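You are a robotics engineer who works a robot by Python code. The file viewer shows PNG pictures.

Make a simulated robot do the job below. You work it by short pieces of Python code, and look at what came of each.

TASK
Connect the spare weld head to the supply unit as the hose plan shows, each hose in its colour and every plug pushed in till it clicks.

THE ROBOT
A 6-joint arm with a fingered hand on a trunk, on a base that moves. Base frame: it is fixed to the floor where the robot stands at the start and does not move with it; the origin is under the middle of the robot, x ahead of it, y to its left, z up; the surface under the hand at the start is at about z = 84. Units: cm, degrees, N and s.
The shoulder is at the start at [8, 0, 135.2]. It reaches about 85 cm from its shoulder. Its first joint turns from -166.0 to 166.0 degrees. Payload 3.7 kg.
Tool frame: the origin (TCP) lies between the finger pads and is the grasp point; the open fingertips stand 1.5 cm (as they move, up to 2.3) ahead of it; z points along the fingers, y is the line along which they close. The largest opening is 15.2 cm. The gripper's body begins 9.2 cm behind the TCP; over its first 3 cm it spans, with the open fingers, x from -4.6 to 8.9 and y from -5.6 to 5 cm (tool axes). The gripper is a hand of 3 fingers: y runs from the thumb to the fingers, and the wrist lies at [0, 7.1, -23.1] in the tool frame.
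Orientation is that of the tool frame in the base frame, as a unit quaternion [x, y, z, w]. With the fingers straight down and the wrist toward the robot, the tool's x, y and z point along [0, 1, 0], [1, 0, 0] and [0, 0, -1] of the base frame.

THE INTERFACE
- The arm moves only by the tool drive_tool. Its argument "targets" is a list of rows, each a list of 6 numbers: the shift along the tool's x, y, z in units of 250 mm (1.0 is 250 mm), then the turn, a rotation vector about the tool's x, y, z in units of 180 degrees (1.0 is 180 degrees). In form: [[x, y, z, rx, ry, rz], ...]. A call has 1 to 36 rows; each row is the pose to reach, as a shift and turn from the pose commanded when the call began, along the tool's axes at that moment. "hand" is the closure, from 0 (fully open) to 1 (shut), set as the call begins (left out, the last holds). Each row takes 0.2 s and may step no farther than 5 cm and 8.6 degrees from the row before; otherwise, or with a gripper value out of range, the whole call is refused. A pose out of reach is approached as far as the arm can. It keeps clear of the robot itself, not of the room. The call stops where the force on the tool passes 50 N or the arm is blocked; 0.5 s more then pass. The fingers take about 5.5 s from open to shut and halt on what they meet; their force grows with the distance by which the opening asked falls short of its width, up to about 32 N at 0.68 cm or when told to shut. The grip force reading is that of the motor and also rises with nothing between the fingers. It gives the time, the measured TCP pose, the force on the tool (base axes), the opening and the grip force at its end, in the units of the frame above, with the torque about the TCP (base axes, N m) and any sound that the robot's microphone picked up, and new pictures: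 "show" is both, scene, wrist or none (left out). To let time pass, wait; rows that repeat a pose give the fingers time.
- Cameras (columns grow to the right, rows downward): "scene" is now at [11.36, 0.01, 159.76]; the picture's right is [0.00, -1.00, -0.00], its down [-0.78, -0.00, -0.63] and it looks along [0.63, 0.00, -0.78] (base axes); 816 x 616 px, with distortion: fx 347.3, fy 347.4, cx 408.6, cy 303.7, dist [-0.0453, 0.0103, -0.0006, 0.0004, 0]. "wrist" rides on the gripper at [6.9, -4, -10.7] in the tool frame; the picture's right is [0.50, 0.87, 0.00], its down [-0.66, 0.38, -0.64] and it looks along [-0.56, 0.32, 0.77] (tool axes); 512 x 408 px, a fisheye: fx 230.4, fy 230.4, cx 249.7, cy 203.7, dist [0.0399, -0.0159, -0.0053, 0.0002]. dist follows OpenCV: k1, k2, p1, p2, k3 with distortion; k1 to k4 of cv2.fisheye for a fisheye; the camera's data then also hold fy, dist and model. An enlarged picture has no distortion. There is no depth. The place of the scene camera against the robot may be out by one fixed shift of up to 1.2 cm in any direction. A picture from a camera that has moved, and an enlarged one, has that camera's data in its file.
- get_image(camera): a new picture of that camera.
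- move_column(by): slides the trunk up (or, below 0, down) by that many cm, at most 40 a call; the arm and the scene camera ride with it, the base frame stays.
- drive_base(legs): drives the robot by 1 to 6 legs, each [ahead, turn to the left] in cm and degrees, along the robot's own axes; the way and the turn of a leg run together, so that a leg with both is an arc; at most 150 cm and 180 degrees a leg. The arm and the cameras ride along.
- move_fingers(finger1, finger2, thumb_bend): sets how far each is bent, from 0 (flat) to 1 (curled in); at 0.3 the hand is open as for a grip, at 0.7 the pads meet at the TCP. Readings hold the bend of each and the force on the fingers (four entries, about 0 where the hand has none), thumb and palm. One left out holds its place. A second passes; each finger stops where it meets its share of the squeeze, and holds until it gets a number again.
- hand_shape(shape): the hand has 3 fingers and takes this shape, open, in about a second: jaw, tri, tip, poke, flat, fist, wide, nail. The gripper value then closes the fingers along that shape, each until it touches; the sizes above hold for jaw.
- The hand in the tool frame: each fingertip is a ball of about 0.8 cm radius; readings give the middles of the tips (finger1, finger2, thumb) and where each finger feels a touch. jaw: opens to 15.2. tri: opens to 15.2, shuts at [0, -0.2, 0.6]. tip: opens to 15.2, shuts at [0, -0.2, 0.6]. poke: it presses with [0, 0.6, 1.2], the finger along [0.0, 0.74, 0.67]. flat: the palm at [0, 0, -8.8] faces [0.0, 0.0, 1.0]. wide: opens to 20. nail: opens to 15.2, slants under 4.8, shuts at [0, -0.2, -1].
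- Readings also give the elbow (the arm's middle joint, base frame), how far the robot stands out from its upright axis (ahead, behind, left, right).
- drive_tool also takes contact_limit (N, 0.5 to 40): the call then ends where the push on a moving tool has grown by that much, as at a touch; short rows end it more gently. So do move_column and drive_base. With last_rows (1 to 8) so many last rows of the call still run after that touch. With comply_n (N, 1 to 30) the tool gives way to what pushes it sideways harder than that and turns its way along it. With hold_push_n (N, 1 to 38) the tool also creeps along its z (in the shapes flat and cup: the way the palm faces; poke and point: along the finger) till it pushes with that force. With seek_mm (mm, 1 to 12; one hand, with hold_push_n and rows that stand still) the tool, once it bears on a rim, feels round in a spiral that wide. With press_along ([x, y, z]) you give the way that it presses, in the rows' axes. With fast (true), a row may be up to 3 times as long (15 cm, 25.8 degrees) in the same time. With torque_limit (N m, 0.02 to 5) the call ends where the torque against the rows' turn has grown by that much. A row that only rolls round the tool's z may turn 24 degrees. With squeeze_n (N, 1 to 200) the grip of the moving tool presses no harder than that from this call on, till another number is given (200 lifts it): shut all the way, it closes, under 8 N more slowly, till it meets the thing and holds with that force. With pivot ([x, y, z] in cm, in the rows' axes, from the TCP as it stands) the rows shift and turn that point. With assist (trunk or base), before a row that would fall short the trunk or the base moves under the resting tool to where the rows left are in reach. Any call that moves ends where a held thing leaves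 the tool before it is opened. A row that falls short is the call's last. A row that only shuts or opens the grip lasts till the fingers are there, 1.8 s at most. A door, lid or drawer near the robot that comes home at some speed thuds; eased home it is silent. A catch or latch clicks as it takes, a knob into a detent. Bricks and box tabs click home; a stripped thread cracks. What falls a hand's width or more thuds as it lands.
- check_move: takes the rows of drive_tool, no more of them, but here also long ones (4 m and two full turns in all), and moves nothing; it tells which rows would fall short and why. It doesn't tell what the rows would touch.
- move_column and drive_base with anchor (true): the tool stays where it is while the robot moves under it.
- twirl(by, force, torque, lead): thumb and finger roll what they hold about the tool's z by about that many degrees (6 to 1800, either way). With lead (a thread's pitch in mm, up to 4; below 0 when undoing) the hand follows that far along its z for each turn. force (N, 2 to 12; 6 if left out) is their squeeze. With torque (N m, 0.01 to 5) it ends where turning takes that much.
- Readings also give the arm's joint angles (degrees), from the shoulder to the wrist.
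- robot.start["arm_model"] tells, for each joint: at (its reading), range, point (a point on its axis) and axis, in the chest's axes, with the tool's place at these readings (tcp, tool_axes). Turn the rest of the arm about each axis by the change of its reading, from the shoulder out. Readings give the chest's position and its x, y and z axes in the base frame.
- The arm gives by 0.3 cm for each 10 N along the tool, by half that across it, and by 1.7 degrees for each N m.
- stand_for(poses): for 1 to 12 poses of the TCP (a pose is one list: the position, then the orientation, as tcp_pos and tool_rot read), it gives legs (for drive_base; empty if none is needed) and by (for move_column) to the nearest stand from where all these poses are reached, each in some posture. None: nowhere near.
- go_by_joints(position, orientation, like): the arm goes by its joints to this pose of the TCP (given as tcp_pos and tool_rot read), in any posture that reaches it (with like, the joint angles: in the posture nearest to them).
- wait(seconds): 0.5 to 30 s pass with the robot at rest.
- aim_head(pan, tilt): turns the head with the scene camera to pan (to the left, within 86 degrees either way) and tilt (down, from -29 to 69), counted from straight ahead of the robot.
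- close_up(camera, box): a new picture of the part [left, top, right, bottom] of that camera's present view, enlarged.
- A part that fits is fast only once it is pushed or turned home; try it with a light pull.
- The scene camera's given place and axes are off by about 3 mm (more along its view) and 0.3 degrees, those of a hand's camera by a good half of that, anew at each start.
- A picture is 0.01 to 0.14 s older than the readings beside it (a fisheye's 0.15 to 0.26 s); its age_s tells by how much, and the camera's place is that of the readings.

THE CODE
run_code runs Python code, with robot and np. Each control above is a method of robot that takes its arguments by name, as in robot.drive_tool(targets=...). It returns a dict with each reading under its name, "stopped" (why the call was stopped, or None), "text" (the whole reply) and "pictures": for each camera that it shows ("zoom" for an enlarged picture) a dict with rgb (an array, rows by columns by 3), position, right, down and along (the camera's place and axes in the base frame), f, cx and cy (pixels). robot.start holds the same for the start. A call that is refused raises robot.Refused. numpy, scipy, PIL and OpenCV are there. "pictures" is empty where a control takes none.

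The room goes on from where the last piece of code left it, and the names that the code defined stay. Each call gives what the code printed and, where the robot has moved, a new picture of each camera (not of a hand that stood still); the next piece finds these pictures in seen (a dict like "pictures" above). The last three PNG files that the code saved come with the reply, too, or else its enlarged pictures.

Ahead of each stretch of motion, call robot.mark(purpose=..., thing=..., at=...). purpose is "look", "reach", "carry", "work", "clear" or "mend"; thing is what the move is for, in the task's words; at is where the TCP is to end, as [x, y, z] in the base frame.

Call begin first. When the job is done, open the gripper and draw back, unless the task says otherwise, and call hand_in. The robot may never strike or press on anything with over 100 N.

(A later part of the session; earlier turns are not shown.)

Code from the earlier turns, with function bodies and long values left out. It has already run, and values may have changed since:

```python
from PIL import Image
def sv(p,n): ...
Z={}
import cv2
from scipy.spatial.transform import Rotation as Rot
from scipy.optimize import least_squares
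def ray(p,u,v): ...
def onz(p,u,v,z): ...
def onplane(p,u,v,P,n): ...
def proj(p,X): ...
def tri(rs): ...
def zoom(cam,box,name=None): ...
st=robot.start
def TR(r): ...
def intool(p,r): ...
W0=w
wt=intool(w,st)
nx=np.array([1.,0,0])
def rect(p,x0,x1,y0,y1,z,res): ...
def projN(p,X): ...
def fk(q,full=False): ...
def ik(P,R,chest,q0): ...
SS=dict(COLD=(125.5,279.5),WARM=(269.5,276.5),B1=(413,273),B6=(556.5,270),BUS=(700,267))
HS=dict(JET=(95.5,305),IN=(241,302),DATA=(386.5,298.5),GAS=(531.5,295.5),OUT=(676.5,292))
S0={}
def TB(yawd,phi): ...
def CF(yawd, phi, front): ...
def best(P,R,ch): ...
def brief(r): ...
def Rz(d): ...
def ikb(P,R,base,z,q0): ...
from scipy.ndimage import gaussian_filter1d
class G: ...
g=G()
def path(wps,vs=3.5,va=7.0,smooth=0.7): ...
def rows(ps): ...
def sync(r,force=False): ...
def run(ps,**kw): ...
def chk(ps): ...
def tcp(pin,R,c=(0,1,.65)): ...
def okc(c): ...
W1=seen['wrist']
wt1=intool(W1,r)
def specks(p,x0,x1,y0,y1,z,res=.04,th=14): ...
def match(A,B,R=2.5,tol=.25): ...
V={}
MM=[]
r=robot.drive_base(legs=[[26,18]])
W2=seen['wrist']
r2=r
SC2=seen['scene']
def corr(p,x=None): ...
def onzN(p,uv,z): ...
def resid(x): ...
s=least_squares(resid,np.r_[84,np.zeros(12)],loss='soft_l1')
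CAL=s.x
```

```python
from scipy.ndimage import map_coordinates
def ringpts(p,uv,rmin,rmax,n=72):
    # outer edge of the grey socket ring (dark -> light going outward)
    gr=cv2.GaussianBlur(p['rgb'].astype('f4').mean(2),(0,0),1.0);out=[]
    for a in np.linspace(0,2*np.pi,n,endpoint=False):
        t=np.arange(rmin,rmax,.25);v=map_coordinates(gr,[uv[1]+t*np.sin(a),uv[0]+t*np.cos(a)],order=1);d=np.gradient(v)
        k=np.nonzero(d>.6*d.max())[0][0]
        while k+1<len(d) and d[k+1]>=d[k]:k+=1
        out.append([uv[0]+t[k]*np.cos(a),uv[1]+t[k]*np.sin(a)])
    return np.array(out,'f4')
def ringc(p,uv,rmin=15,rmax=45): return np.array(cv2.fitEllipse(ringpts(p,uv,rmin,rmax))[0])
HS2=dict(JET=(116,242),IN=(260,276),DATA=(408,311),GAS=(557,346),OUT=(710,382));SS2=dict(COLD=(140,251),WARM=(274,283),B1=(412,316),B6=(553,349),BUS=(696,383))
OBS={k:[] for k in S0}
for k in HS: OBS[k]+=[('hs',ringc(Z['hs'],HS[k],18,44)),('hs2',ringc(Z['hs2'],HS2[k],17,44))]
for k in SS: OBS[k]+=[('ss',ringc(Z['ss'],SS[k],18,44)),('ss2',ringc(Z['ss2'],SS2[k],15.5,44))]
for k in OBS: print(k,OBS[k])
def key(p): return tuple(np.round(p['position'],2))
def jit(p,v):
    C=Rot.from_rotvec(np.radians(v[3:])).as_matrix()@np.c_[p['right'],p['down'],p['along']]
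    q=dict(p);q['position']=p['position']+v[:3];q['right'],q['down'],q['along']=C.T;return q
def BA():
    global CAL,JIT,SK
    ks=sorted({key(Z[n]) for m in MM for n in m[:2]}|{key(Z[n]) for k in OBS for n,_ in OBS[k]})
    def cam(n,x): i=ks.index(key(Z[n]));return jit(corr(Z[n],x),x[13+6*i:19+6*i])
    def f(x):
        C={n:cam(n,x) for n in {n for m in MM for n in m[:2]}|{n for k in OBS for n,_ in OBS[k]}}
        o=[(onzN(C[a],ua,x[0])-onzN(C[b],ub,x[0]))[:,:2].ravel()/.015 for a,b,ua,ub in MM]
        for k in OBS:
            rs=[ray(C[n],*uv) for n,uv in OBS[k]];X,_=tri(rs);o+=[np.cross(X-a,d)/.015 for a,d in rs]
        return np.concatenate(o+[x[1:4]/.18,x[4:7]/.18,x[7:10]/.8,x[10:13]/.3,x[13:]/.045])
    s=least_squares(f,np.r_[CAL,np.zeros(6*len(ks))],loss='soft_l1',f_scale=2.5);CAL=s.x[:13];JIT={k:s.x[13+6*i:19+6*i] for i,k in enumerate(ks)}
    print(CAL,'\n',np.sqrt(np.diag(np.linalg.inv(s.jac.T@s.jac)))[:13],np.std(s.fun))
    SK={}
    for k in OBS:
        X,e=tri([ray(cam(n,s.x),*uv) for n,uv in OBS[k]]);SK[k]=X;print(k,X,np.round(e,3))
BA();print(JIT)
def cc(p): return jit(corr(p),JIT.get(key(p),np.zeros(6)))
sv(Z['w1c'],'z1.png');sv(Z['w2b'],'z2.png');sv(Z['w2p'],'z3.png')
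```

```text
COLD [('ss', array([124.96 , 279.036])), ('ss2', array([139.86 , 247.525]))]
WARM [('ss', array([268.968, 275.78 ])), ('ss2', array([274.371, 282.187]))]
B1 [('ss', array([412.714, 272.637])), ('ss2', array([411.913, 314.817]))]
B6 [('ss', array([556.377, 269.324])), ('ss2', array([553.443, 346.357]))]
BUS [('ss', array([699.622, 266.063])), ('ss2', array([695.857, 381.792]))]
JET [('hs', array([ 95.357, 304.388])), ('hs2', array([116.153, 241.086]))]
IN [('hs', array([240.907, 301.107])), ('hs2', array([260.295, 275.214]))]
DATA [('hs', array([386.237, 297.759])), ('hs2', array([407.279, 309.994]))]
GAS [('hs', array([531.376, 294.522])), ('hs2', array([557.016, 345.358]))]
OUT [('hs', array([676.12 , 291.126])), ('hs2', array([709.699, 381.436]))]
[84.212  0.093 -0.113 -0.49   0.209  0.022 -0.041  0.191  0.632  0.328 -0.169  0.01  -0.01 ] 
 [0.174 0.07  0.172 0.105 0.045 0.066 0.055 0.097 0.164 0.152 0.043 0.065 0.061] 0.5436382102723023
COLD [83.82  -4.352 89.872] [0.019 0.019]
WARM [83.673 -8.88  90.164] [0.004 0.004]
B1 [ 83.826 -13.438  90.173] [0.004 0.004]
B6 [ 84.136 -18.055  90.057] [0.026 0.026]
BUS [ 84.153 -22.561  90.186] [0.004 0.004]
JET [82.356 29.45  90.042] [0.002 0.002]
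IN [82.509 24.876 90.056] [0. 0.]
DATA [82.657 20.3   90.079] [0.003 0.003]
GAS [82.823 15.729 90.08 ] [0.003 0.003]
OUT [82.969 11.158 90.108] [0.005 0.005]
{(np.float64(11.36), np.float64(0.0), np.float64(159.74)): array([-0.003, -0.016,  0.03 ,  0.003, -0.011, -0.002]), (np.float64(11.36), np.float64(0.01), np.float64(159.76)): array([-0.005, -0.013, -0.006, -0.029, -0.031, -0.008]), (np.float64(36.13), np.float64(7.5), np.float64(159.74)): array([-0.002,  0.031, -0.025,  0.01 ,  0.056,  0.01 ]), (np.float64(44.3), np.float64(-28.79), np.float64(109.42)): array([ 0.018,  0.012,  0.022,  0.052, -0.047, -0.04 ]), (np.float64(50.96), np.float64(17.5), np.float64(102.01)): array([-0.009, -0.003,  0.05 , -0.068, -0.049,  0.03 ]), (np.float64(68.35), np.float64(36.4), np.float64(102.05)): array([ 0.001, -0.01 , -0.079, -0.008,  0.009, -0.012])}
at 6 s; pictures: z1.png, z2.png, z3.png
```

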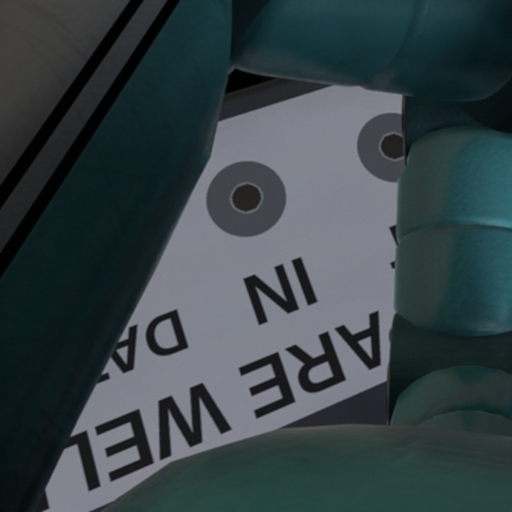

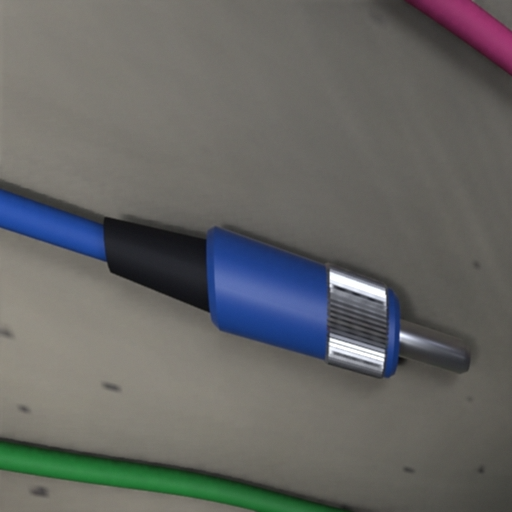

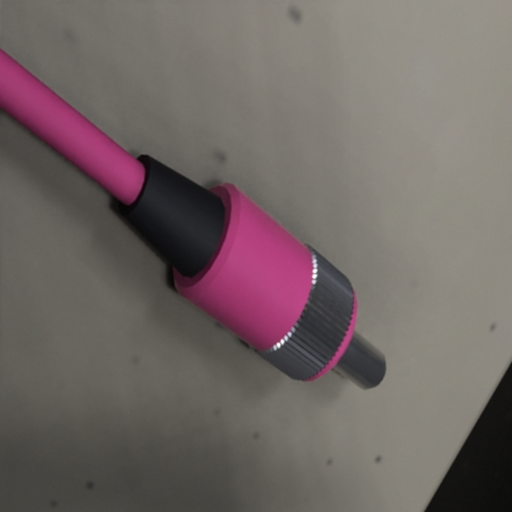

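```python
OBS['COLD'][1]=('ss2',np.array([139.7,250.2]));OBS['B6'][1]=('ss2',np.array([552.5,348.0]))
OBS['IN'].append(('w1c',ringc(Z['w1c'],(246,198),25,44)))
BA()
# plug profile; s=0 is the front face of the body
DIM=dict(rp=.31,lp=1.35,rb=.85,lb=2.9,rr=.89,r0=-.22,r1=-1.12,k0=.57,k1=.37,lk=4.3,rh=.28,ch=.12)
def feats(X,a,C,D=DIM):
    # edge samples (point, tangent point, tag) seen from camera place C
    out=[];v=C-X;vs=v@a;vp=v-vs*a;d=np.linalg.norm(vp);e1=vp/d;e2=np.cross(a,e1)
    def pt(s,r,t): return X+s*a+r*(np.cos(t)*e1+np.sin(t)*e2)
    def sil(s0,r0,s1,r1,n,tag):
        k=(r1-r0)/(s1-s0);t=np.arccos(np.clip((r0+k*(vs-s0))/d,-1,1))
        for sg in(1,-1):
            for s in np.linspace(s0,s1,n+2)[1:-1]: out.append((pt(s,r0+k*(s-s0),sg*t),pt(s+.01,r0+k*(s+.01-s0),sg*t),tag))
    def arc(s,r,n,tag,lim=1.35,c=0):
        for t in c+np.linspace(-lim,lim,n): out.append((pt(s,r,t),pt(s,r,t+.01),tag))
    sil(0,D['rp'],D['lp']-.1,D['rp'],10,'pin');sil(D['r1'],D['rr'],D['r0'],D['rr'],6,'ring');sil(-D['lb']+.15,D['rb'],D['r1']-.1,D['rb'],12,'body');sil(-D['lk'],D['k1'],-D['lb'],D['k0'],8,'boot')
    arc(D['r0'],D['rr'],12,'a0');arc(D['r1'],D['rb'] if vs<D['r1'] else D['rr'],12,'a1')
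    arc(-D['lk'],D['rh'] if vs<-D['lk'] else D['k1'],8,'ak',1.1)
    if vs<-D['lb']: arc(-D['lb'],D['k0'],10,'ab',1.2)
    arc(D['lp']-(.08 if vs<-d else 0),D['rp']-(0 if vs<-d else .08),7,'tip',.7,0 if vs<D['lp'] else np.pi)
    return out
def selfvis(Q,X,a,C,D=DIM):
    d=(C-Q)/np.linalg.norm(C-Q);Y=Q+np.linspace(.1,4,40)[:,None]*d-X;s=Y@a;rr=np.linalg.norm(Y-s[:,None]*a,axis=1)
    r0=np.linalg.norm(np.cross(Q-X,a))
    return r0>.75 or abs((Q-X)@a+D['lb'])<.01 or not np.any((s<.03)&(s>-D['lb']-.03)&(rr<D['rb']+.03))
def dirv(yaw,pit): y,p_=np.radians([yaw,pit]);return np.array([np.cos(y)*np.cos(p_),np.sin(y)*np.cos(p_),np.sin(p_)])
def edges(p,X,a,rng,mask=None,skip=()):
    F=feats(X,a,p['position']);I=np.sqrt(cv2.GaussianBlur(p['rgb'].astype('f4'),(0,0),.9)+4);H,W=I.shape[:2];out=[]
    for i,(Q,Q2,tag) in enumerate(F):
        if tag in skip or not selfvis(Q,X,a,p['position']): continue
        u=projN(p,Q);t=projN(p,Q2)-u;t/=np.linalg.norm(t);n=np.array([-t[1],t[0]])
        if not(3<u[0]<W-4 and 3<u[1]<H-4) or (mask is not None and mask[int(u[1]),int(u[0])]): continue
        k=np.arange(-rng,rng+.01,.25);v=0
        for o in(-1.5,0,1.5): v=v+np.stack([map_coordinates(I[...,c],[u[1]+k*n[1]+o*t[1],u[0]+k*n[0]+o*t[0]],order=1,mode='nearest') for c in range(3)],1)
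        dv=np.gradient(gaussian_filter1d(v,2,axis=0),axis=0);m=dv.mean(1,keepdims=True)
        gm=np.linalg.norm(dv-m,axis=1)*2.5+(np.abs(m[:,0])*1.7 if tag not in('body','a0','a1') else 0)
        j=(gm*np.exp(-.5*(k/rng)**2)).argmax()
        if 0<j<len(k)-1 and gm[j]>.12: out.append((i,u+k[j]*n,n,min(1,gm[j]/.6)))
    return out
def eres(p,X,a,E,D=DIM):
    F=feats(X,a,p['position'],D);U=projN(p,np.array([F[min(e[0],len(F)-1)][0] for e in E]))
    return np.array([(u-e[1])@e[2]*e[3] for u,e in zip(U,E)])
def fitplug(p,x0,sig=(1,1,1,10,10),rngs=(14,8,4,3),mask=None,extra=None,skip=()):
    x0=np.array(x0,float);x=x0.copy()
    for rng in rngs:
        E=edges(p,x[:3],dirv(*x[3:]),rng,mask,skip)
        s=least_squares(lambda y:np.r_[eres(p,y[:3],dirv(*y[3:]),E),np.repeat((y-x0)/np.array(sig)/2,4),extra(y) if extra else []],x,loss='cauchy',f_scale=max(.8,rng/4));x=s.x
    sd=np.sqrt(np.diag(np.linalg.inv(s.jac.T@s.jac+1e-9*np.eye(5))))
    print('  plug',x,'n',len(E),'med',round(float(np.median(np.abs(s.fun[:len(E)]))),2),'sd',sd);return x
def draw(p,x,name=None,pts=(),sc=2):
    I=cv2.resize(np.clip(255*(p['rgb']/255.)**.7,0,255).astype('u1'),None,fx=sc,fy=sc,interpolation=cv2.INTER_CUBIC)
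    if x is not None:
      X,a=x[:3],dirv(*x[3:])
      for Q,_,tag in feats(X,a,p['position']):
        if selfvis(Q,X,a,p['position']): cv2.circle(I,tuple(int(round(v)) for v in (projN(p,Q)+.5)*sc-.5),1,(255,255,0),-1)
    for Q in pts: cv2.circle(I,tuple(int(round(v)) for v in (projN(p,Q)+.5)*sc-.5),1,(0,255,255),-1)
    if name: Image.fromarray(I).save(name+'.png')
    return I
def init2(p,tip,boot,z=None):
    z=CAL[0]+.86 if z is None else z
    A=onz(p,*tip,z);B=onz(p,*boot,z);a=(A-B)/np.linalg.norm(A-B)
    return np.r_[B+(A-B)*DIM['lk']/(DIM['lk']+DIM['lp']),np.degrees(np.arctan2(a[1],a[0])),0]
VW=[(cc(Z['w2b']),(468,360),(105,241)),(cc(Z['w2p']),(372,375),(130,183)),(cc(Z['w2g']),(415,294),(118,242)),(cc(Z['w0p']),(55,391),(205,219))]
XS=[fitplug(p,init2(p,t,b),sig=(1,1,.001,10,3)) for p,t,b in VW]
for it in range(3):
    ES=[edges(v[0],x[:3],dirv(*x[3:]),6 if it==0 else 3) for v,x in zip(VW,XS)];ks=[k for k in DIM if k!='ch'];d0=np.array([DIM[k] for k in ks])
    def f(y):
        D=dict(zip(ks,y[20:]));o=[(y[20:]-d0)/.2]
        for i in range(4):
            x=y[5*i:5*i+5];a=dirv(*x[3:]);o+=[eres(VW[i][0],x[:3],a,ES[i],D),np.repeat((x[2]-1.5*a[2]-CAL[0]-D['rb'])/.02,4)]
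        return np.concatenate(o)
    s=least_squares(f,np.r_[np.concatenate(XS),d0],loss='cauchy');DIM.update(zip(ks,s.x[20:]));XS=list(s.x[:20].reshape(4,5))
print({k:round(float(v),3) for k,v in DIM.items()},np.array(XS))
ims=[draw(v[0],x) for v,x in zip(VW,XS)]
Image.fromarray(np.vstack([np.hstack([ims[0][300:850],ims[1][270:820]]),np.hstack([ims[2][300:850],ims[3][300:850]])])).save('z1.png')
```

```text
[84.21   0.087 -0.106 -0.485  0.206  0.02  -0.036  0.196  0.637  0.319 -0.162  0.013 -0.005] 
 [0.174 0.07  0.171 0.104 0.045 0.066 0.055 0.097 0.163 0.151 0.042 0.065 0.061] 0.5369114783162291
COLD [83.537 -4.335 90.144] [0.008 0.008]
WARM [83.682 -8.892 90.163] [0.005 0.005]
B1 [ 83.835 -13.45   90.172] [0.005 0.005]
B6 [ 83.994 -18.014  90.184] [0.005 0.005]
BUS [ 84.16  -22.575  90.186] [0.006 0.006]
JET [82.368 29.445 90.044] [0.002 0.002]
IN [82.388 24.826 90.223] [0.027 0.018 0.013]
DATA [82.669 20.293 90.08 ] [0.003 0.003]
GAS [82.834 15.723 90.081] [0.003 0.003]
OUT [82.98  11.15  90.108] [0.006 0.006]
  plug [74.288 38.406 85.07  95.113  7.338] n 106 med 0.79 sd [0.007 0.005 0.001 0.278 0.43 ]
  plug [69.613 47.439 85.07  85.823  2.243] n 103 med 0.56 sd [0.004 0.007 0.001 0.11  0.371]
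  plug [78.649 49.052 85.07  90.656 -1.322] n 102 med 0.58 sd [0.006 0.007 0.001 0.166 0.231]
  plug [ 59.458 -30.236  85.07  -93.268   6.87 ] n 110 med 0.58 sd [0.009 0.009 0.001 0.477 0.638]
{'rp': 0.338, 'lp': 1.318, 'rb': 0.825, 'lb': 2.894, 'rr': 0.891, 'r0': -0.268, 'r1': -1.235, 'k0': 0.593, 'k1': 0.409, 'lk': 4.233, 'rh': 0.251, 'ch': 0.12} [[ 74.271  38.42   85.056  93.503   0.816]
 [ 69.627  47.487  85.051  85.469   0.508]
 [ 78.67   49.084  85.023  91.797  -0.47 ]
 [ 59.484 -30.233  85.06  -89.064   1.012]]
at 6 s; pictures: none, as the robot has not moved
```

View /workdir/runs/start0/z1.png

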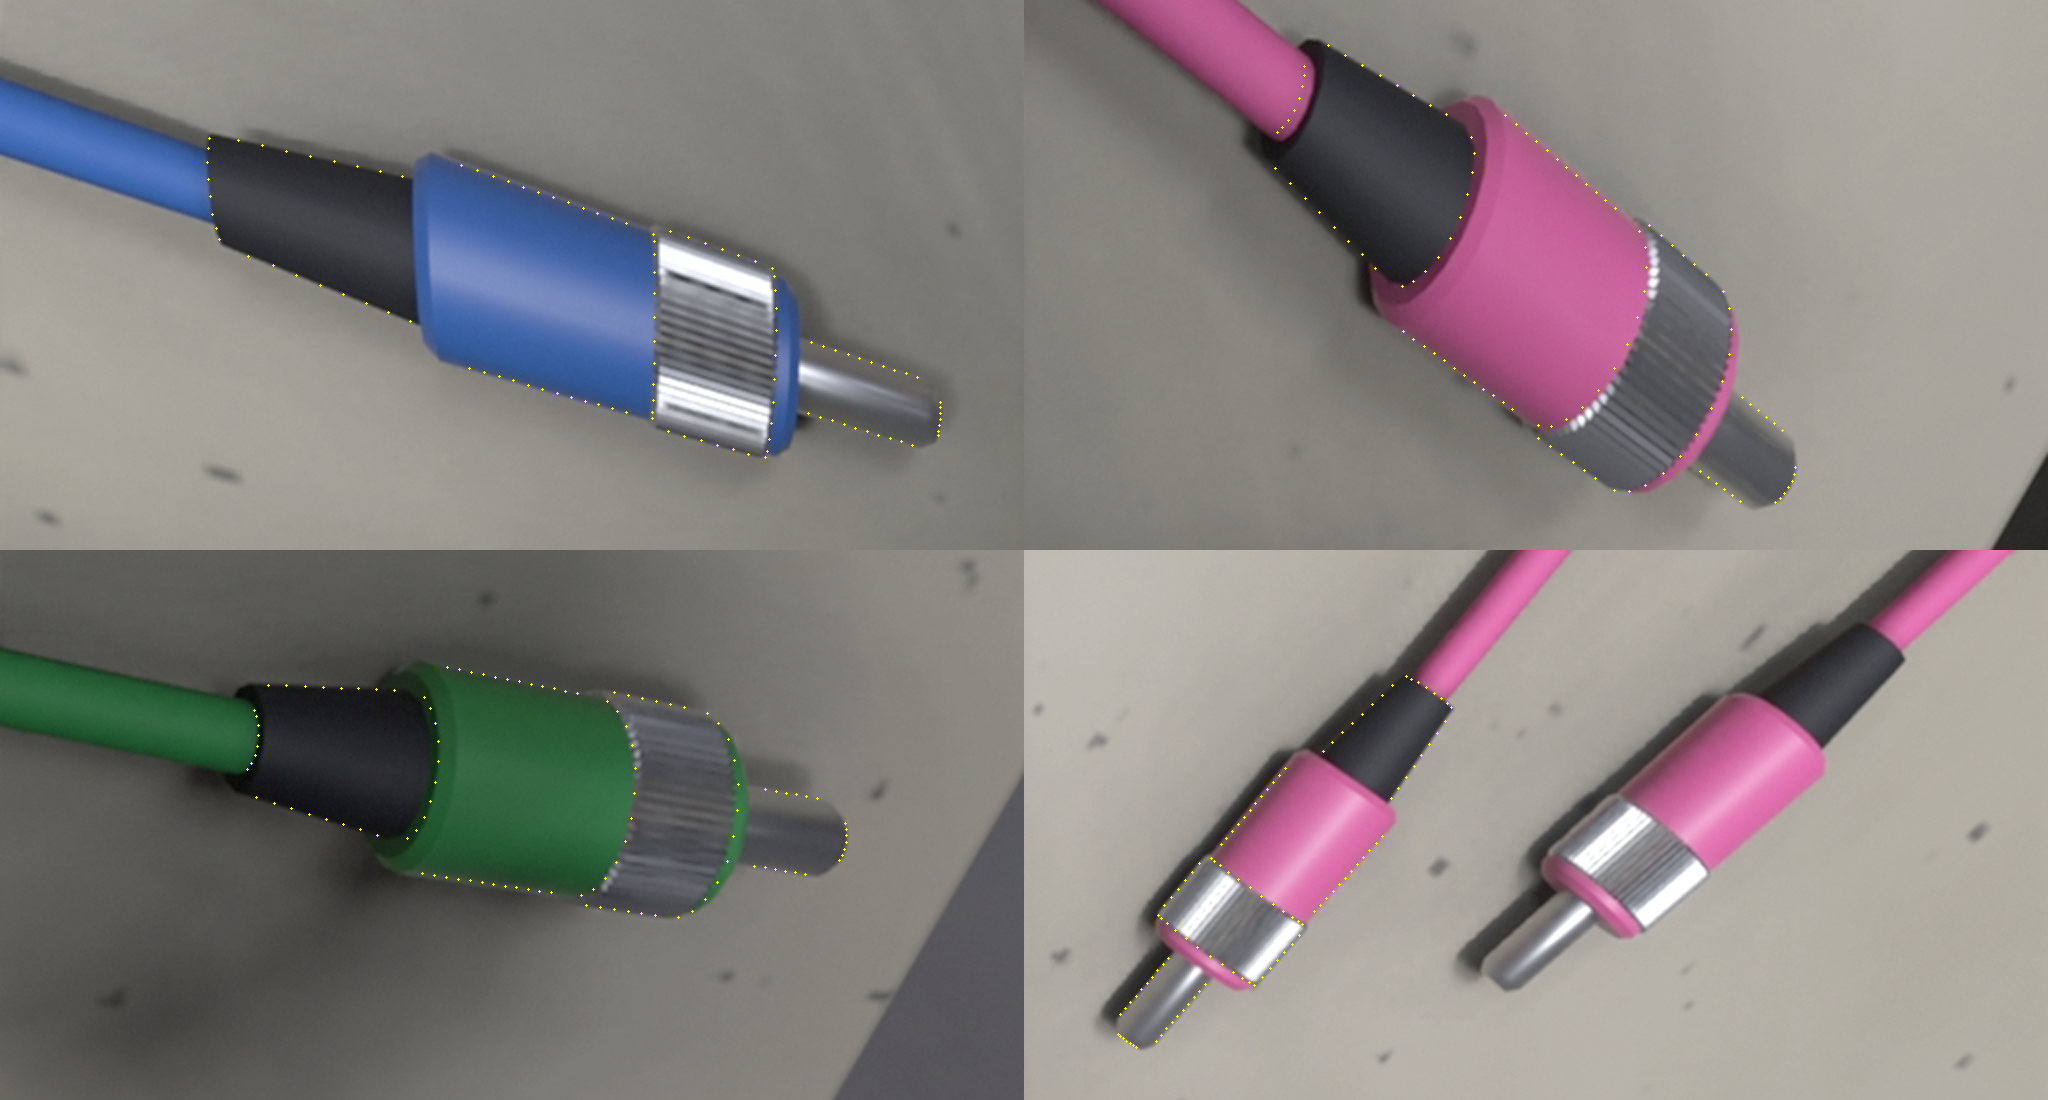

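```python
U1=np.array([.866,.5,0]);U2=np.array([-.866,.5,0]);ZT=np.array([0,0,.62])
def bend(rad): return .3+(8.4-rad)/19
def grip(r1,phi,W=3.26,roll=0):
    r2=(-r1+np.sqrt(4*W*W-3*r1*r1))/2
    t1,t2=r1*U1+ZT,r2*U2+ZT;c=(t1+t2)/2;l=(t1-t2)/W;z=np.array([0,0,1.]);f=np.cross(z,l);ph=np.radians(phi)
    a=f*np.cos(ph)+z*np.sin(ph);M=np.c_[a,l,np.cross(a,l)]@Rot.from_euler('x',-roll,degrees=True).as_matrix()
    return dict(r1=r1,r2=r2,c=c,M=M)
p=zoom('wrist',[205,125,335,245],'tipv');pt_=intool(cc(p),g.r)
ims=[]
for r1_ in (1.88,2.3):
    gp=grip(r1_,29);a=gp['M'][:,0];X=gp['c']+2*a;print(gp)
    x=np.r_[X,np.degrees(np.arctan2(a[1],a[0])),np.degrees(np.arcsin(a[2]))]
    T=np.array(g.r['fingertips'][0]);v=T-pt_['position'];v/=np.linalg.norm(v);e1=np.cross(v,[0,0,1]);e1/=np.linalg.norm(e1);e2=np.cross(v,e1)
    ims.append(draw(pt_,x,pts=[T+.8*(np.cos(t)*e1+np.sin(t)*e2) for t in np.linspace(0,6.28,60)]))
Image.fromarray(np.hstack(ims)).save('z1.png')
```

```text
{'r1': 1.88, 'r2': np.float64(1.8843229277120561), 'c': array([-0.002,  0.941,  0.62 ]), 'M': array([[ 0.001,  1.   ,  0.   ],
       [ 0.875, -0.001,  0.485],
       [ 0.485,  0.   , -0.875]])}
{'r1': 2.3, 'r2': np.float64(1.4307169546465186), 'c': array([0.376, 0.933, 0.62 ]), 'M': array([[-0.117,  0.991, -0.065],
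       [ 0.867,  0.133,  0.48 ],
       [ 0.485,  0.   , -0.875]])}
at 6 s; pictures: tipv.png
```

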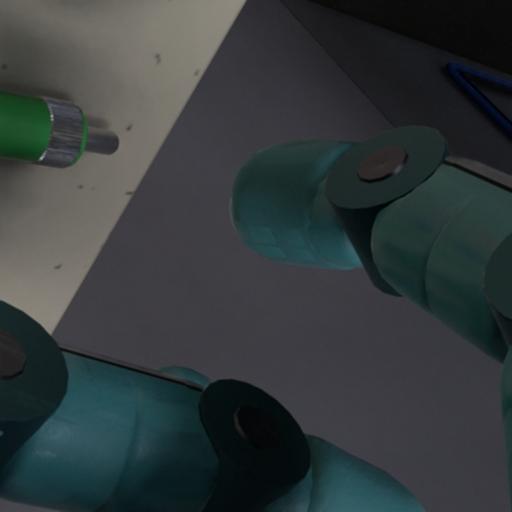

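View /workdir/runs/start0/z1.png

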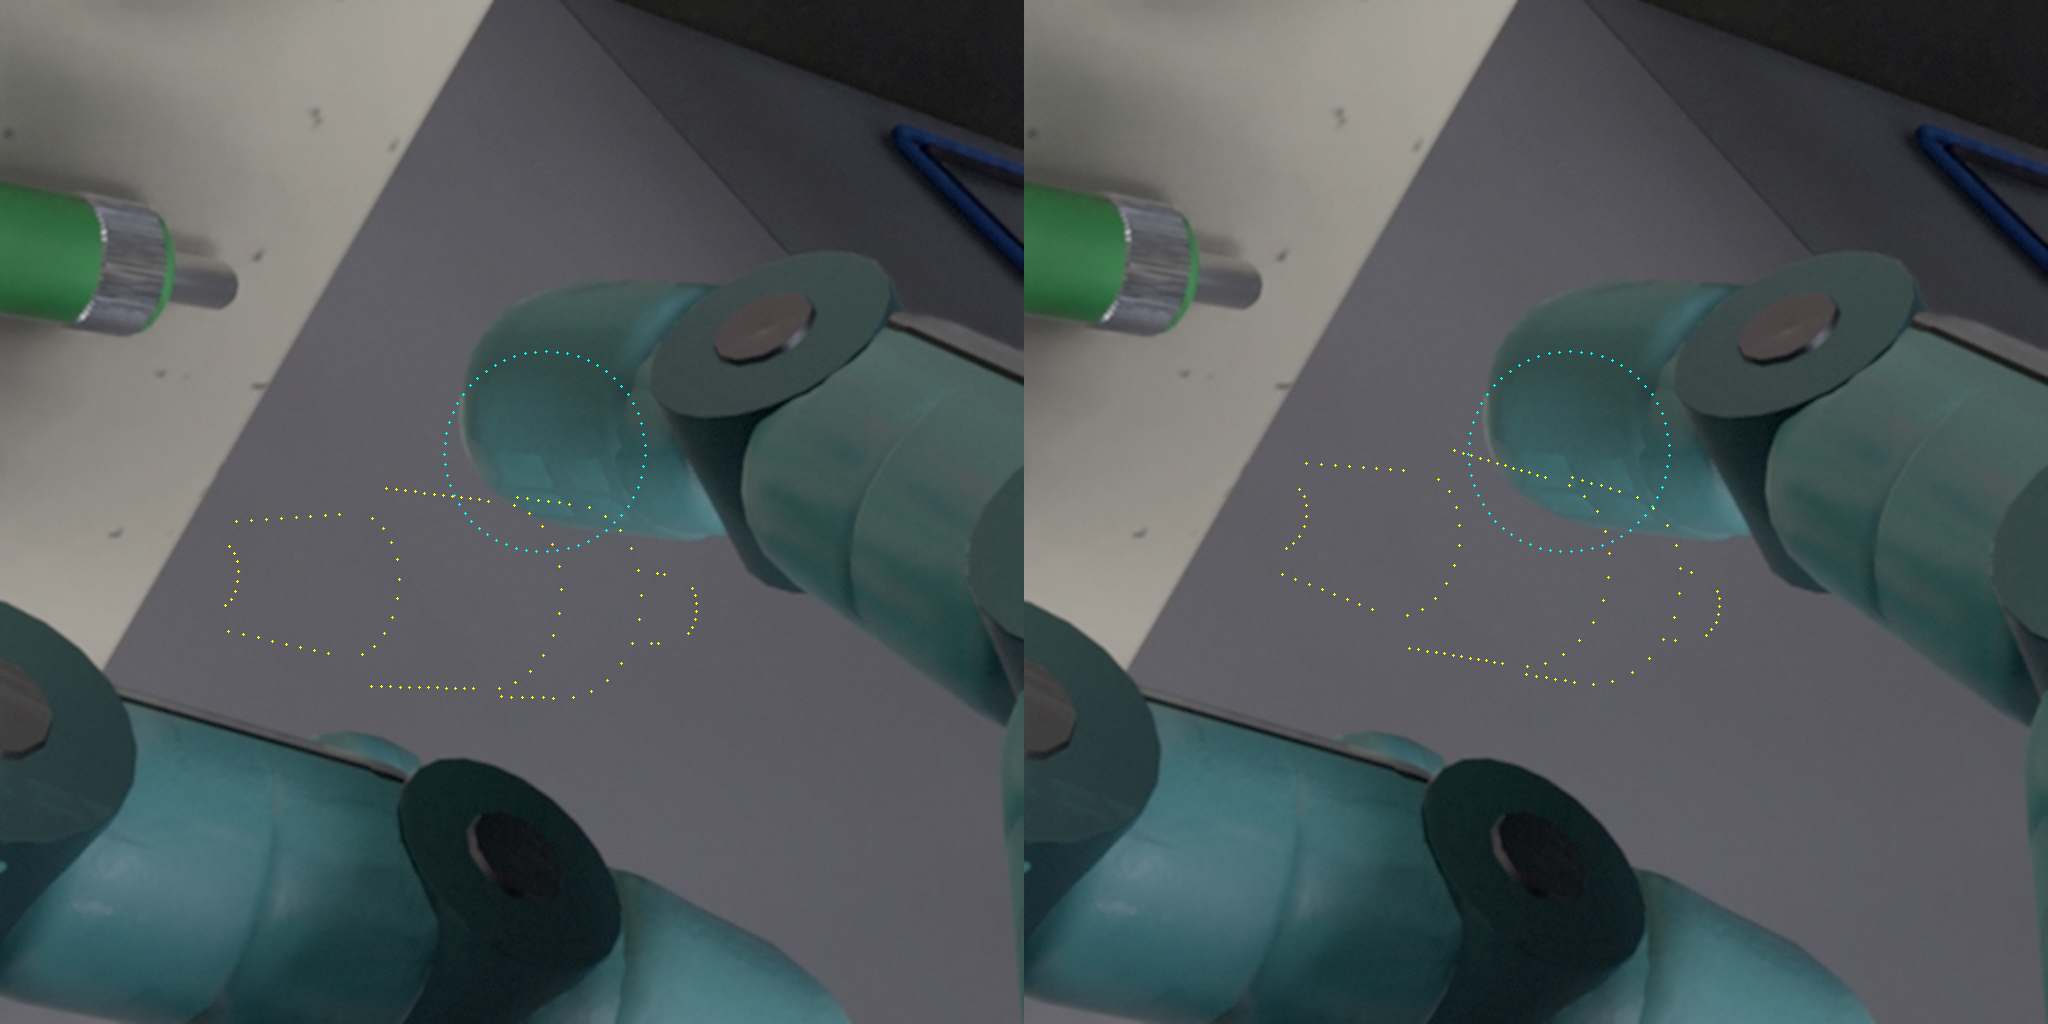

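```python
def ball(T,C,rad=.8,n=50):
    T=np.array(T);v=T-C;v/=np.linalg.norm(v);e1=np.cross(v,[0,0,1]);e1/=np.linalg.norm(e1);e2=np.cross(v,e1)
    return [T+rad*(np.cos(t)*e1+np.sin(t)*e2) for t in np.linspace(0,6.28,n)]
ims=[]
for W_,r_ in ((W0,st),(W2,r2)):
    q=intool(cc(W_),r_);print(q['position'])
    ims.append(draw(q,None,pts=sum([ball(T,q['position']) for T in r_['fingertips']],[]),sc=5)[480:1480,300:2200])
Image.fromarray(np.vstack(ims)).save('ov1.png')
```

```text
[  7.328  -3.954 -10.973]
[  7.249  -4.072 -10.938]
at 6 s; pictures: ov1.png
```

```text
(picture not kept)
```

```python
WN=dict(wt);WN['position']=np.array([6.88,-3.95,-10.65]);WN['right']=np.array([.5,.866,0]);WN['along']=np.array([-.5572,.3217,.7655]);WN['down']=np.cross(WN['along'],WN['right'])
TO=[(st['fingertips'][2],(118.7,124.0)),(st['fingertips'][0],(379.6,123.6)),(st['fingertips'][1],(249.4,265.3)),(r2['fingertips'][0],(279.4,168.6)),(r2['fingertips'][2],(300.2,258.2)),(r2['fingertips'][1],(251.4,224.2))]
def BA():
    global CAL,JIT,SK
    names={n for m in MM for n in m[:2]}|{n for k in OBS for n,_ in OBS[k]}
    ks=sorted({key(Z[n]) for n in names})
    def cam(n,x): i=ks.index(key(Z[n]));return jit(corr(Z[n],x),x[13+6*i:19+6*i])
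    def f(x):
        C={n:cam(n,x) for n in names}
        o=[(onzN(C[a],ua,x[0])-onzN(C[b],ub,x[0]))[:,:2].ravel()/.015 for a,b,ua,ub in MM]
        for k in OBS:
            rs=[ray(C[n],*uv) for n,uv in OBS[k]];X,_=tri(rs);o+=[np.cross(X-a,d)/.015 for a,d in rs]
        q=corr(WN,x);o+=[(projN(q,T)-uv)/1.2 for T,uv in TO]
        return np.concatenate(o+[x[1:4]/[.18,.18,.3],x[4:7]/.18,x[7:10]/.8,x[10:13]/.3,x[13:]/.045])
    s=least_squares(f,np.r_[CAL,np.zeros(6*len(ks))],loss='soft_l1',f_scale=2.5);CAL=s.x[:13];JIT={k:s.x[13+6*i:19+6*i] for i,k in enumerate(ks)}
    print(CAL,'\n',np.sqrt(np.diag(np.linalg.inv(s.jac.T@s.jac)))[:13],np.std(s.fun))
    SK={}
    for k in OBS:
        X,e=tri([ray(cam(n,s.x),*uv) for n,uv in OBS[k]]);SK[k]=X;print(k,X,np.round(e,3))
BA();print([projN(corr(WN),T)-uv for T,uv in TO])
VW=[(cc(Z['w2b']),(468,360),(105,241)),(cc(Z['w2p']),(372,375),(130,183)),(cc(Z['w2g']),(415,294),(118,242))]
for k in DIM: DIM[k]*=1.01
DIM['rh']=.28
XS=[fitplug(p,init2(p,t,b),sig=(1,1,.001,10,.3)) for p,t,b in VW]
for it in range(3):
    ES=[edges(v[0],x[:3],dirv(*x[3:]),6 if it==0 else 3) for v,x in zip(VW,XS)];ks=[k for k in DIM if k!='ch'];d0=np.array([DIM[k] for k in ks])
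    def f(y):
        D=dict(zip(ks,y[15:]));o=[(y[15:]-d0)/.2,np.repeat((D['rh']-.28)/.005,4)]
        for i in range(3):
            x=y[5*i:5*i+5];a=dirv(*x[3:]);o+=[eres(VW[i][0],x[:3],a,ES[i],D),np.repeat((x[2]-1.5*a[2]-CAL[0]-D['rb'])/.02,4),np.repeat(x[4]/.5,4)]
        return np.concatenate(o)
    s=least_squares(f,np.r_[np.concatenate(XS),d0],loss='cauchy');DIM.update(zip(ks,s.x[15:]));XS=list(s.x[:15].reshape(3,5))
print({k:round(float(v),3) for k,v in DIM.items()},np.array(XS))
BASE=[25.27,3.97,18.0]
GP=grip(1.9,29,W=3.29)
def gpose(x,gp=None,s=-2.0,dz=0):
    gp=gp or GP
    R=Rz(x[3])@gp['M'].T;c=np.array(x[:3])+s*dirv(x[3],0)+[0,0,dz];return c-R@gp['c'],R
P,R=gpose(XS[2])
for z in (124,126,128): print(z,ikb(P,R,BASE,z,g.r['joint angles']))
print('nose',tri([ray(cc(Z['head']),113,297),ray(cc(SC2),341,280)]),tri([ray(cc(Z['head']),168,434),ray(cc(W2),127,208)]))
```

```text
[84.19  -0.016  0.162 -0.352  0.175 -0.031  0.01   0.333  0.426  0.057 -0.145  0.051  0.052] 
 [0.076 0.031 0.034 0.066 0.045 0.053 0.046 0.076 0.071 0.08  0.042 0.054 0.048] 0.566859112038869
COLD [83.884 -4.567 90.153] [0.009 0.009]
WARM [84.024 -9.146 90.173] [0.007 0.007]
B1 [ 84.171 -13.728  90.183] [0.007 0.007]
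B6 [ 84.324 -18.314  90.194] [0.007 0.007]
BUS [ 84.485 -22.897  90.197] [0.007 0.007]
JET [82.759 29.388 90.049] [0.002 0.002]
IN [82.77  24.742 90.232] [0.028 0.018 0.012]
DATA [83.049 20.188 90.085] [0.003 0.003]
GAS [83.208 15.593 90.087] [0.004 0.004]
OUT [83.348 10.997 90.115] [0.006 0.006]
[array([2.646, 1.329]), array([-1.967,  0.335]), array([ 0.375, -1.273]), array([-1.061,  1.164]), array([0.232, 0.668]), array([-1.122, -0.558])]
  plug [74.622 38.427 85.05  93.683  1.422] n 110 med 0.28 sd [0.005 0.004 0.001 0.154 0.313]
  plug [69.972 47.541 85.05  85.28  -1.365] n 111 med 0.26 sd [0.004 0.007 0.001 0.09  0.206]
  plug [79.037 49.083 85.05  91.521 -0.772] n 113 med 0.37 sd [0.005 0.007 0.001 0.186 0.259]
{'rp': 0.336, 'lp': 1.321, 'rb': 0.829, 'lb': 2.888, 'rr': 0.895, 'r0': -0.299, 'r1': -1.257, 'k0': 0.602, 'k1': 0.413, 'lk': 4.256, 'rh': 0.28, 'ch': 0.121} [[74.636 38.421 85.019 93.086 -0.065]
 [69.977 47.576 85.007 85.287 -0.457]
 [79.059 49.124 85.015 91.931 -0.121]]
124 (array([-18.622,  61.051,   0.   ,  32.545,  -9.156, -99.78 , -56.389]), np.float64(4.497830526570059e-14))
126 (array([-18.622,  62.661,   0.   ,  24.606,  -9.04 , -93.53 , -55.381]), np.float64(3.486604833721648e-14))
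128 (array([-18.638,  65.614,   0.   ,  13.498,  -9.074, -85.046, -53.928]), np.float64(0.21811956508681174))
nose (array([83.868, 39.604, 99.001]), [0.0568764097136139, 0.05687640971361446]) (array([84.412, 40.028, 88.351]), [0.04163582908308367, 0.04163582908305172])
at 6 s; pictures: none, as the robot has not moved
```

```python
print('plate',onplane(cc(Z['head']),112,299,[84,39.8,0],np.array([-.036,1,0])),onplane(cc(W2),134,230,[84,39.9,0],np.array([-.036,1,0])))
GP=grip(1.9,29,W=3.29,roll=4)
xg=XS[2].copy();XB=XS[0].copy();XP1=XS[1].copy()
P,R=gpose(xg);print(R,R@(GP['r1']*U1+ZT)+P,R@(GP['r2']*U2+ZT)+P)
if (R@U1)[2]>(R@U2)[2]:
    GP=grip(1.9,29,W=3.29,roll=-4);P,R=gpose(xg);print('flip',R)
ps=path([(P+[-.65,0,11.8],R)],vs=2);c=chk(ps)
if okc(c):
    r=run(ps)
    r=robot.move_column(by=-9.3);brief(r);g.P=g.P+[0,0,-9.3];sync(r)
```

```text
plate [84.167 39.806 98.614] [82.5   39.846 92.081]
[[-0.997  0.004 -0.077]
 [-0.034  0.875  0.482]
 [ 0.07   0.484 -0.872]] [77.487 47.07  85.13 ] [80.767 47.18  84.9  ]
flip [[-0.997 -0.063  0.045]
 [-0.034  0.873  0.487]
 [-0.07   0.484 -0.872]]
5 rows; every row is in reach
fingertips at the last pose, as now bent (base frame): [[76.8, 47.1, 96.7], [81.5, 47.9, 97.4], [78.2, 46.7, 101.8]]
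t 7.7 stop None P [78.51, 46.03, 96.86] q [-0.026, 0.967, 0.251, 0.029] F [0.2, 0.1, -0.5] T [0.02, 0.03, -0.02]
  bend [0.64, 0.56, 1.0] ff [0.0, 0.0, 0.1, 0.0, 0.1, 0.0] tips [[1.64, 1.01, 0.64], [-3.03, 1.79, 0.6], [-0.02, 3.03, -4.01]] gap 3.82 gf 0.0
  J [-20.0, 53.8, 0.0, 49.3, -11.5, -106.0, -56.6] chest [25.44, 3.99, 135.23]
  * joints allow a turn about the tool's z of [30.0, -120.0]
  meas-cmd [ 0.     0.036 -0.037] 0.13
t 9.4 stop None P [78.49, 46.05, 87.61] q [-0.026, 0.967, 0.251, 0.029] F [-0.7, -0.2, 0.8] T [0.0, 0.0, 0.0]
  bend [0.64, 0.56, 1.0] ff [0.0, 0.0, 0.0, 0.0, 0.1, 0.0] tips [[1.64, 1.01, 0.64], [-3.03, 1.79, 0.6], [-0.02, 3.03, -4.01]] gap 3.82 gf 0.1
  J [-20.0, 54.0, 0.0, 49.2, -11.5, -106.1, -56.6] chest [25.44, 3.96, 125.86]
  meas-cmd [-0.02   0.056  0.013] 0.13
at 9 s; pictures: scene, wrist
```

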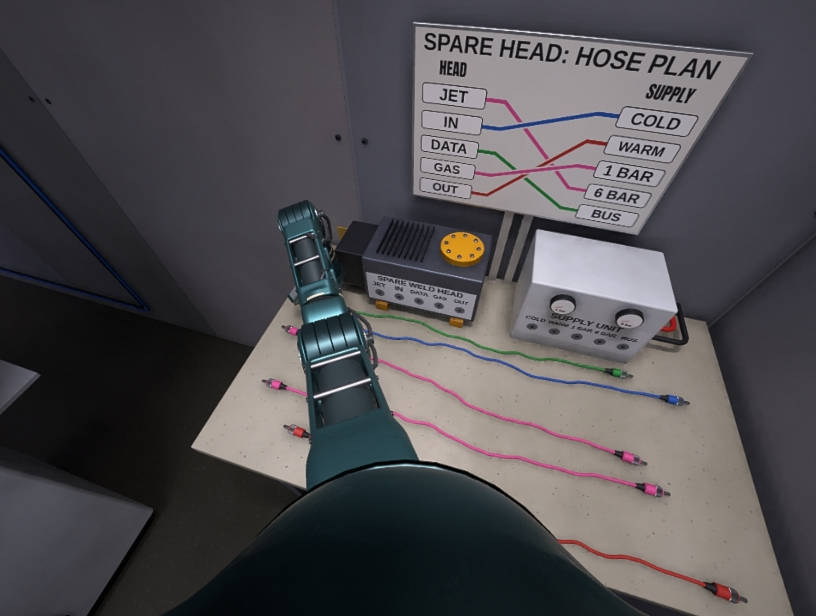

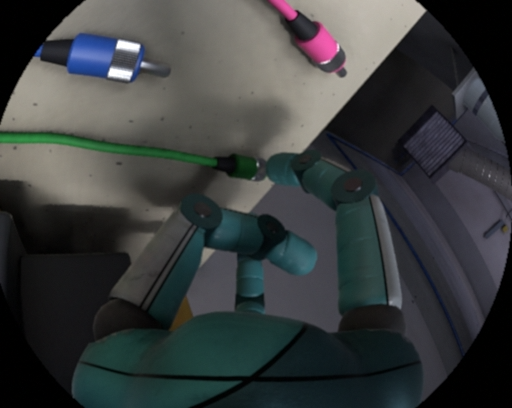

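```python
W3=seen['wrist'];r3=r
zoom('wrist',[140,10,320,190],'w3a');V['w3a']=specks(Z['w3a'],66,86,36,53,84,res=.03,th=12);V['w2a']=specks(Z['w2a'],60,85,30,53,84,res=.03,th=12);print(len(V['w3a']),len(V['w2a']))
for a,b in (('w3a','w2a'),('w3a','pl')):
    i,j,M=match(V[a],V[b],R=1.5);print(a,b,len(i),M[:,:2].ravel(),(V[b][j]-V[a][i]).mean(0))
    if len(i)>=5: MM.append((a,b,projN(Z[a],V[a][i]),projN(Z[b],V[b][j])))
zoom('scene',[420,320,620,470],'s3a');V['s3a']=specks(Z['s3a'],52,84,-25,20,84)
for a,b in (('s3a','s2a'),('s3a','pr2')):
    i,j,M=match(V[a],V[b],R=1.5);print(a,b,len(i),M[:,:2].ravel(),(V[b][j]-V[a][i]).mean(0))
    if len(i)>=5: MM.append((a,b,projN(Z[a],V[a][i]),projN(Z[b],V[b][j])))
BA()
BOX=[205,140,305,225]
p=zoom('wrist',BOX,'w3g');x=fitplug(cc(p),np.r_[xg[:2],CAL[0]+.83,xg[3],0],sig=(1,1,.001,10,.1),skip=('pin','tip','a0'));draw(cc(p),x,'ov2')
```

```text
8 20
w3a w2a 8 [ 1.02  -0.001  0.     1.018] [-0.155  0.147  0.   ]
w3a pl 1 [1. 0. 0. 1.] [0.802 0.543 0.   ]
s3a s2a 52 [0.999 0.    0.    0.999] [-0.12  -0.031  0.   ]
s3a pr2 35 [ 0.999 -0.     0.001  0.999] [0.231 0.011 0.   ]
[84.101 -0.002  0.159 -0.301  0.153 -0.038  0.026  0.314  0.421  0.019 -0.136  0.054  0.074] 
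 [0.065 0.03  0.034 0.06  0.045 0.051 0.046 0.07  0.068 0.07  0.041 0.05  0.046] 0.5856659667160918
COLD [84.009 -4.576 90.077] [0.01 0.01]
WARM [84.146 -9.164 90.097] [0.007 0.007]
B1 [ 84.291 -13.754  90.107] [0.008 0.008]
B6 [ 84.441 -18.348  90.119] [0.008 0.008]
BUS [ 84.6   -22.94   90.122] [0.008 0.008]
JET [82.902 29.449 89.97 ] [0.002 0.002]
IN [82.907 24.792 90.157] [0.028 0.019 0.012]
DATA [83.187 20.23  90.007] [0.003 0.003]
GAS [83.344 15.625 90.009] [0.004 0.004]
OUT [83.481 11.019 90.037] [0.007 0.007]
  plug [79.191 49.217 84.931 92.022 -0.002] n 82 med 0.22 sd [0.008 0.008 0.001 0.173 0.098]
at 9 s; pictures: s3a.png, w3g.png, ov2.png
```

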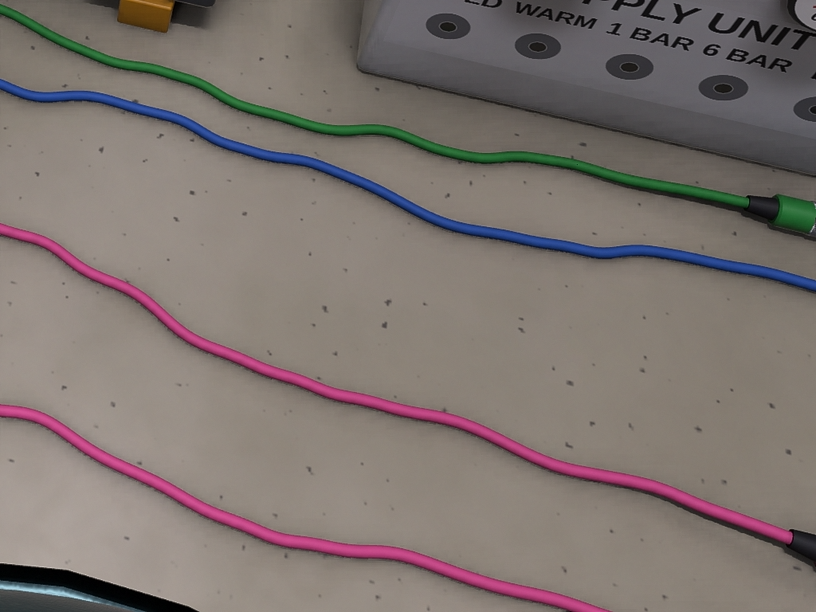

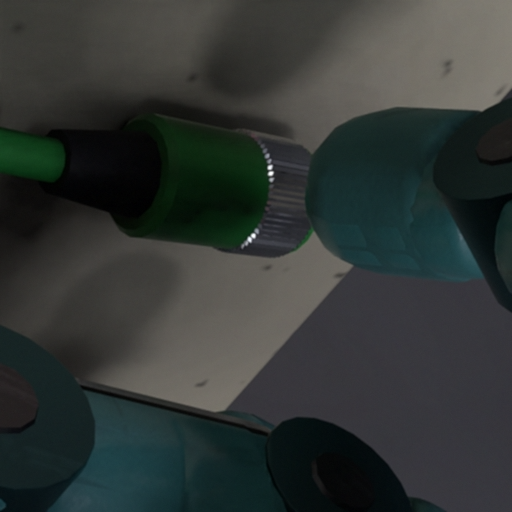

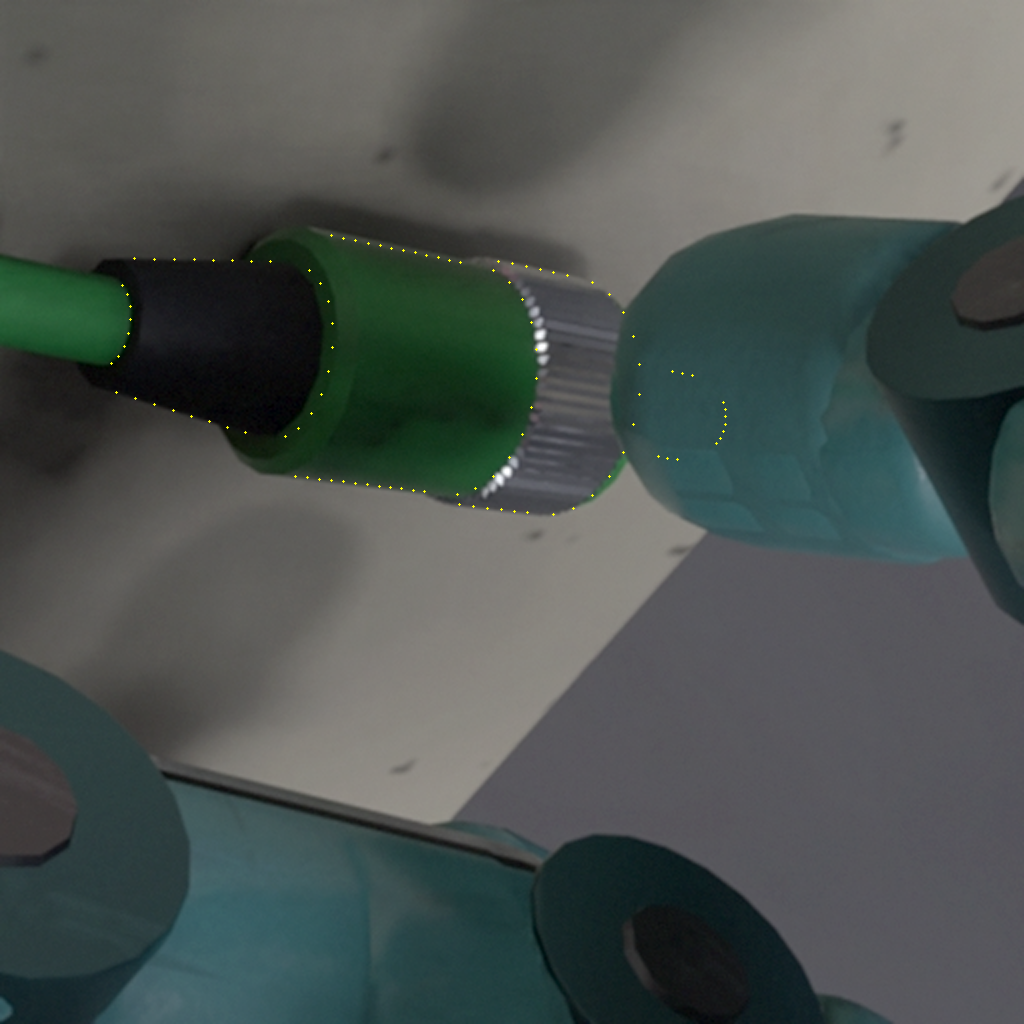

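```python
xg=x.copy();P,R=gpose(xg)
ps=path([(P+[-.45,0,.7],R,.5),(P+[-.15,0,0.0],R,.15)],smooth=0)
r=run(ps,contact_limit=2.5)
p=zoom('wrist',BOX,'z1')
```

```text
t 12.1 stop stopped in row 11: the force on the tool changed by as much as was asked; the commanded pose now lies on the row's line, as far along as the tool got P [79.0, 46.08, 85.25] q [-0.025, 0.967, 0.251, 0.029] F [-1.1, -0.5, 0.7] T [0.01, 0.03, 0.02]
  bend [0.64, 0.56, 1.0] ff [0.7, 0.0, 0.0, 0.1, 0.0, 0.0] tips [[1.64, 1.01, 0.64], [-3.03, 1.79, 0.6], [-0.02, 3.03, -4.01]] gap 3.75 gf 1.0
  J [-19.7, 55.1, 0.0, 41.4, -11.2, -99.6, -55.5] chest [25.43, 3.95, 125.86]
  * touch [[1.79, 0.54, 1.64], None, None]
  * joints allow a turn about the tool's z of [20.0, -110.0]
  * stopped in row 11 the force on the tool changed by as much as was asked; the commanded pose now lies on the row's line, as far along as the tool got
  meas-cmd [-0.147 -0.008  0.237] 0.11
  (resynced)
at 12 s; pictures: scene, wrist, z1.png
```

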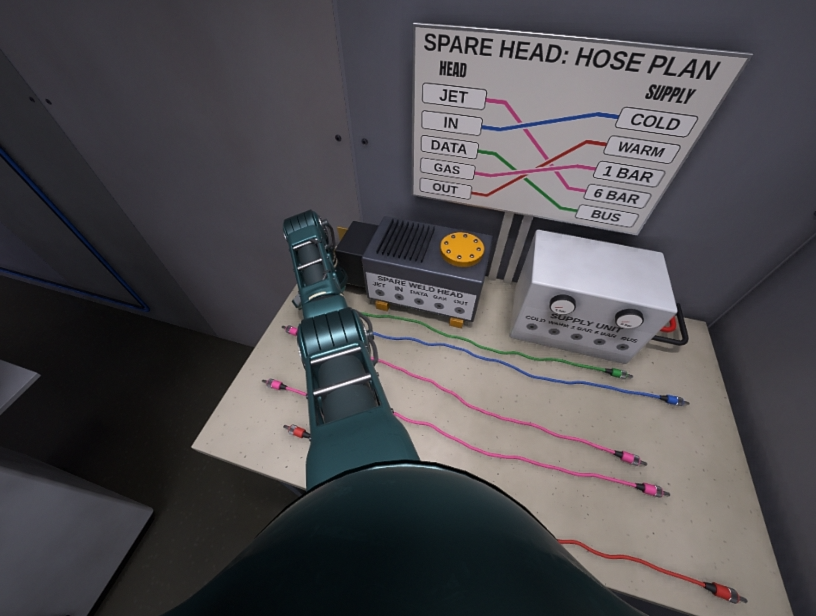

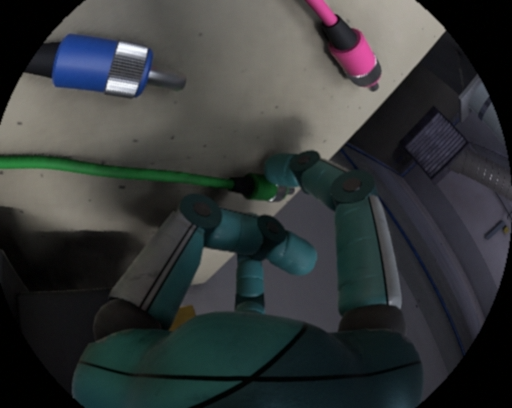

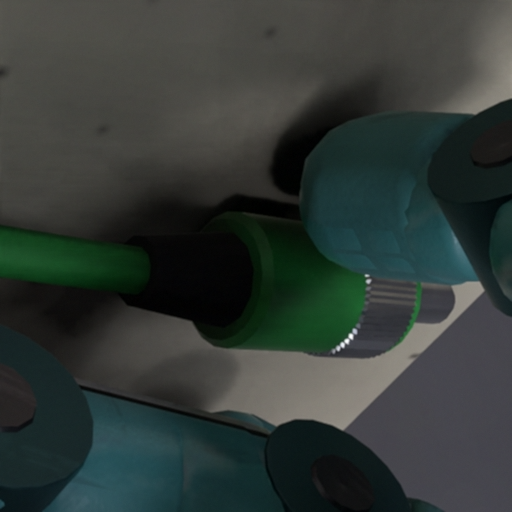

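```python
g.R=R
r=robot.move_fingers(finger1=0.67,finger2=0.67);brief(r);sync(r)
p=zoom('wrist',BOX,'z1')
```

```text
t 13.4 stop None P [79.01, 46.16, 85.36] q [-0.026, 0.967, 0.252, 0.03] F [0.7, 0.7, 2.2] T [0.04, -0.06, 0.01]
  bend [0.63, 0.68, 1.0] ff [3.2, 4.0, 0.0, 0.0, 0.0, 0.0] tips [[1.85, 1.08, 0.65], [-1.02, 0.73, 0.56], [-0.02, 3.03, -4.01]] gap 3.85 gf 3.4
  J [-19.7, 55.1, 0.0, 41.6, -11.2, -99.6, -55.5] chest [25.44, 3.93, 125.85]
  * mean force [-0.22, 0.13, 3.19]
  * touch [[1.19, 0.83, 0.69], [-0.47, 0.78, 0.75], None]
  meas-cmd [0.01 0.08 0.11] 0.16
at 13 s; pictures: scene, wrist, z1.png
```

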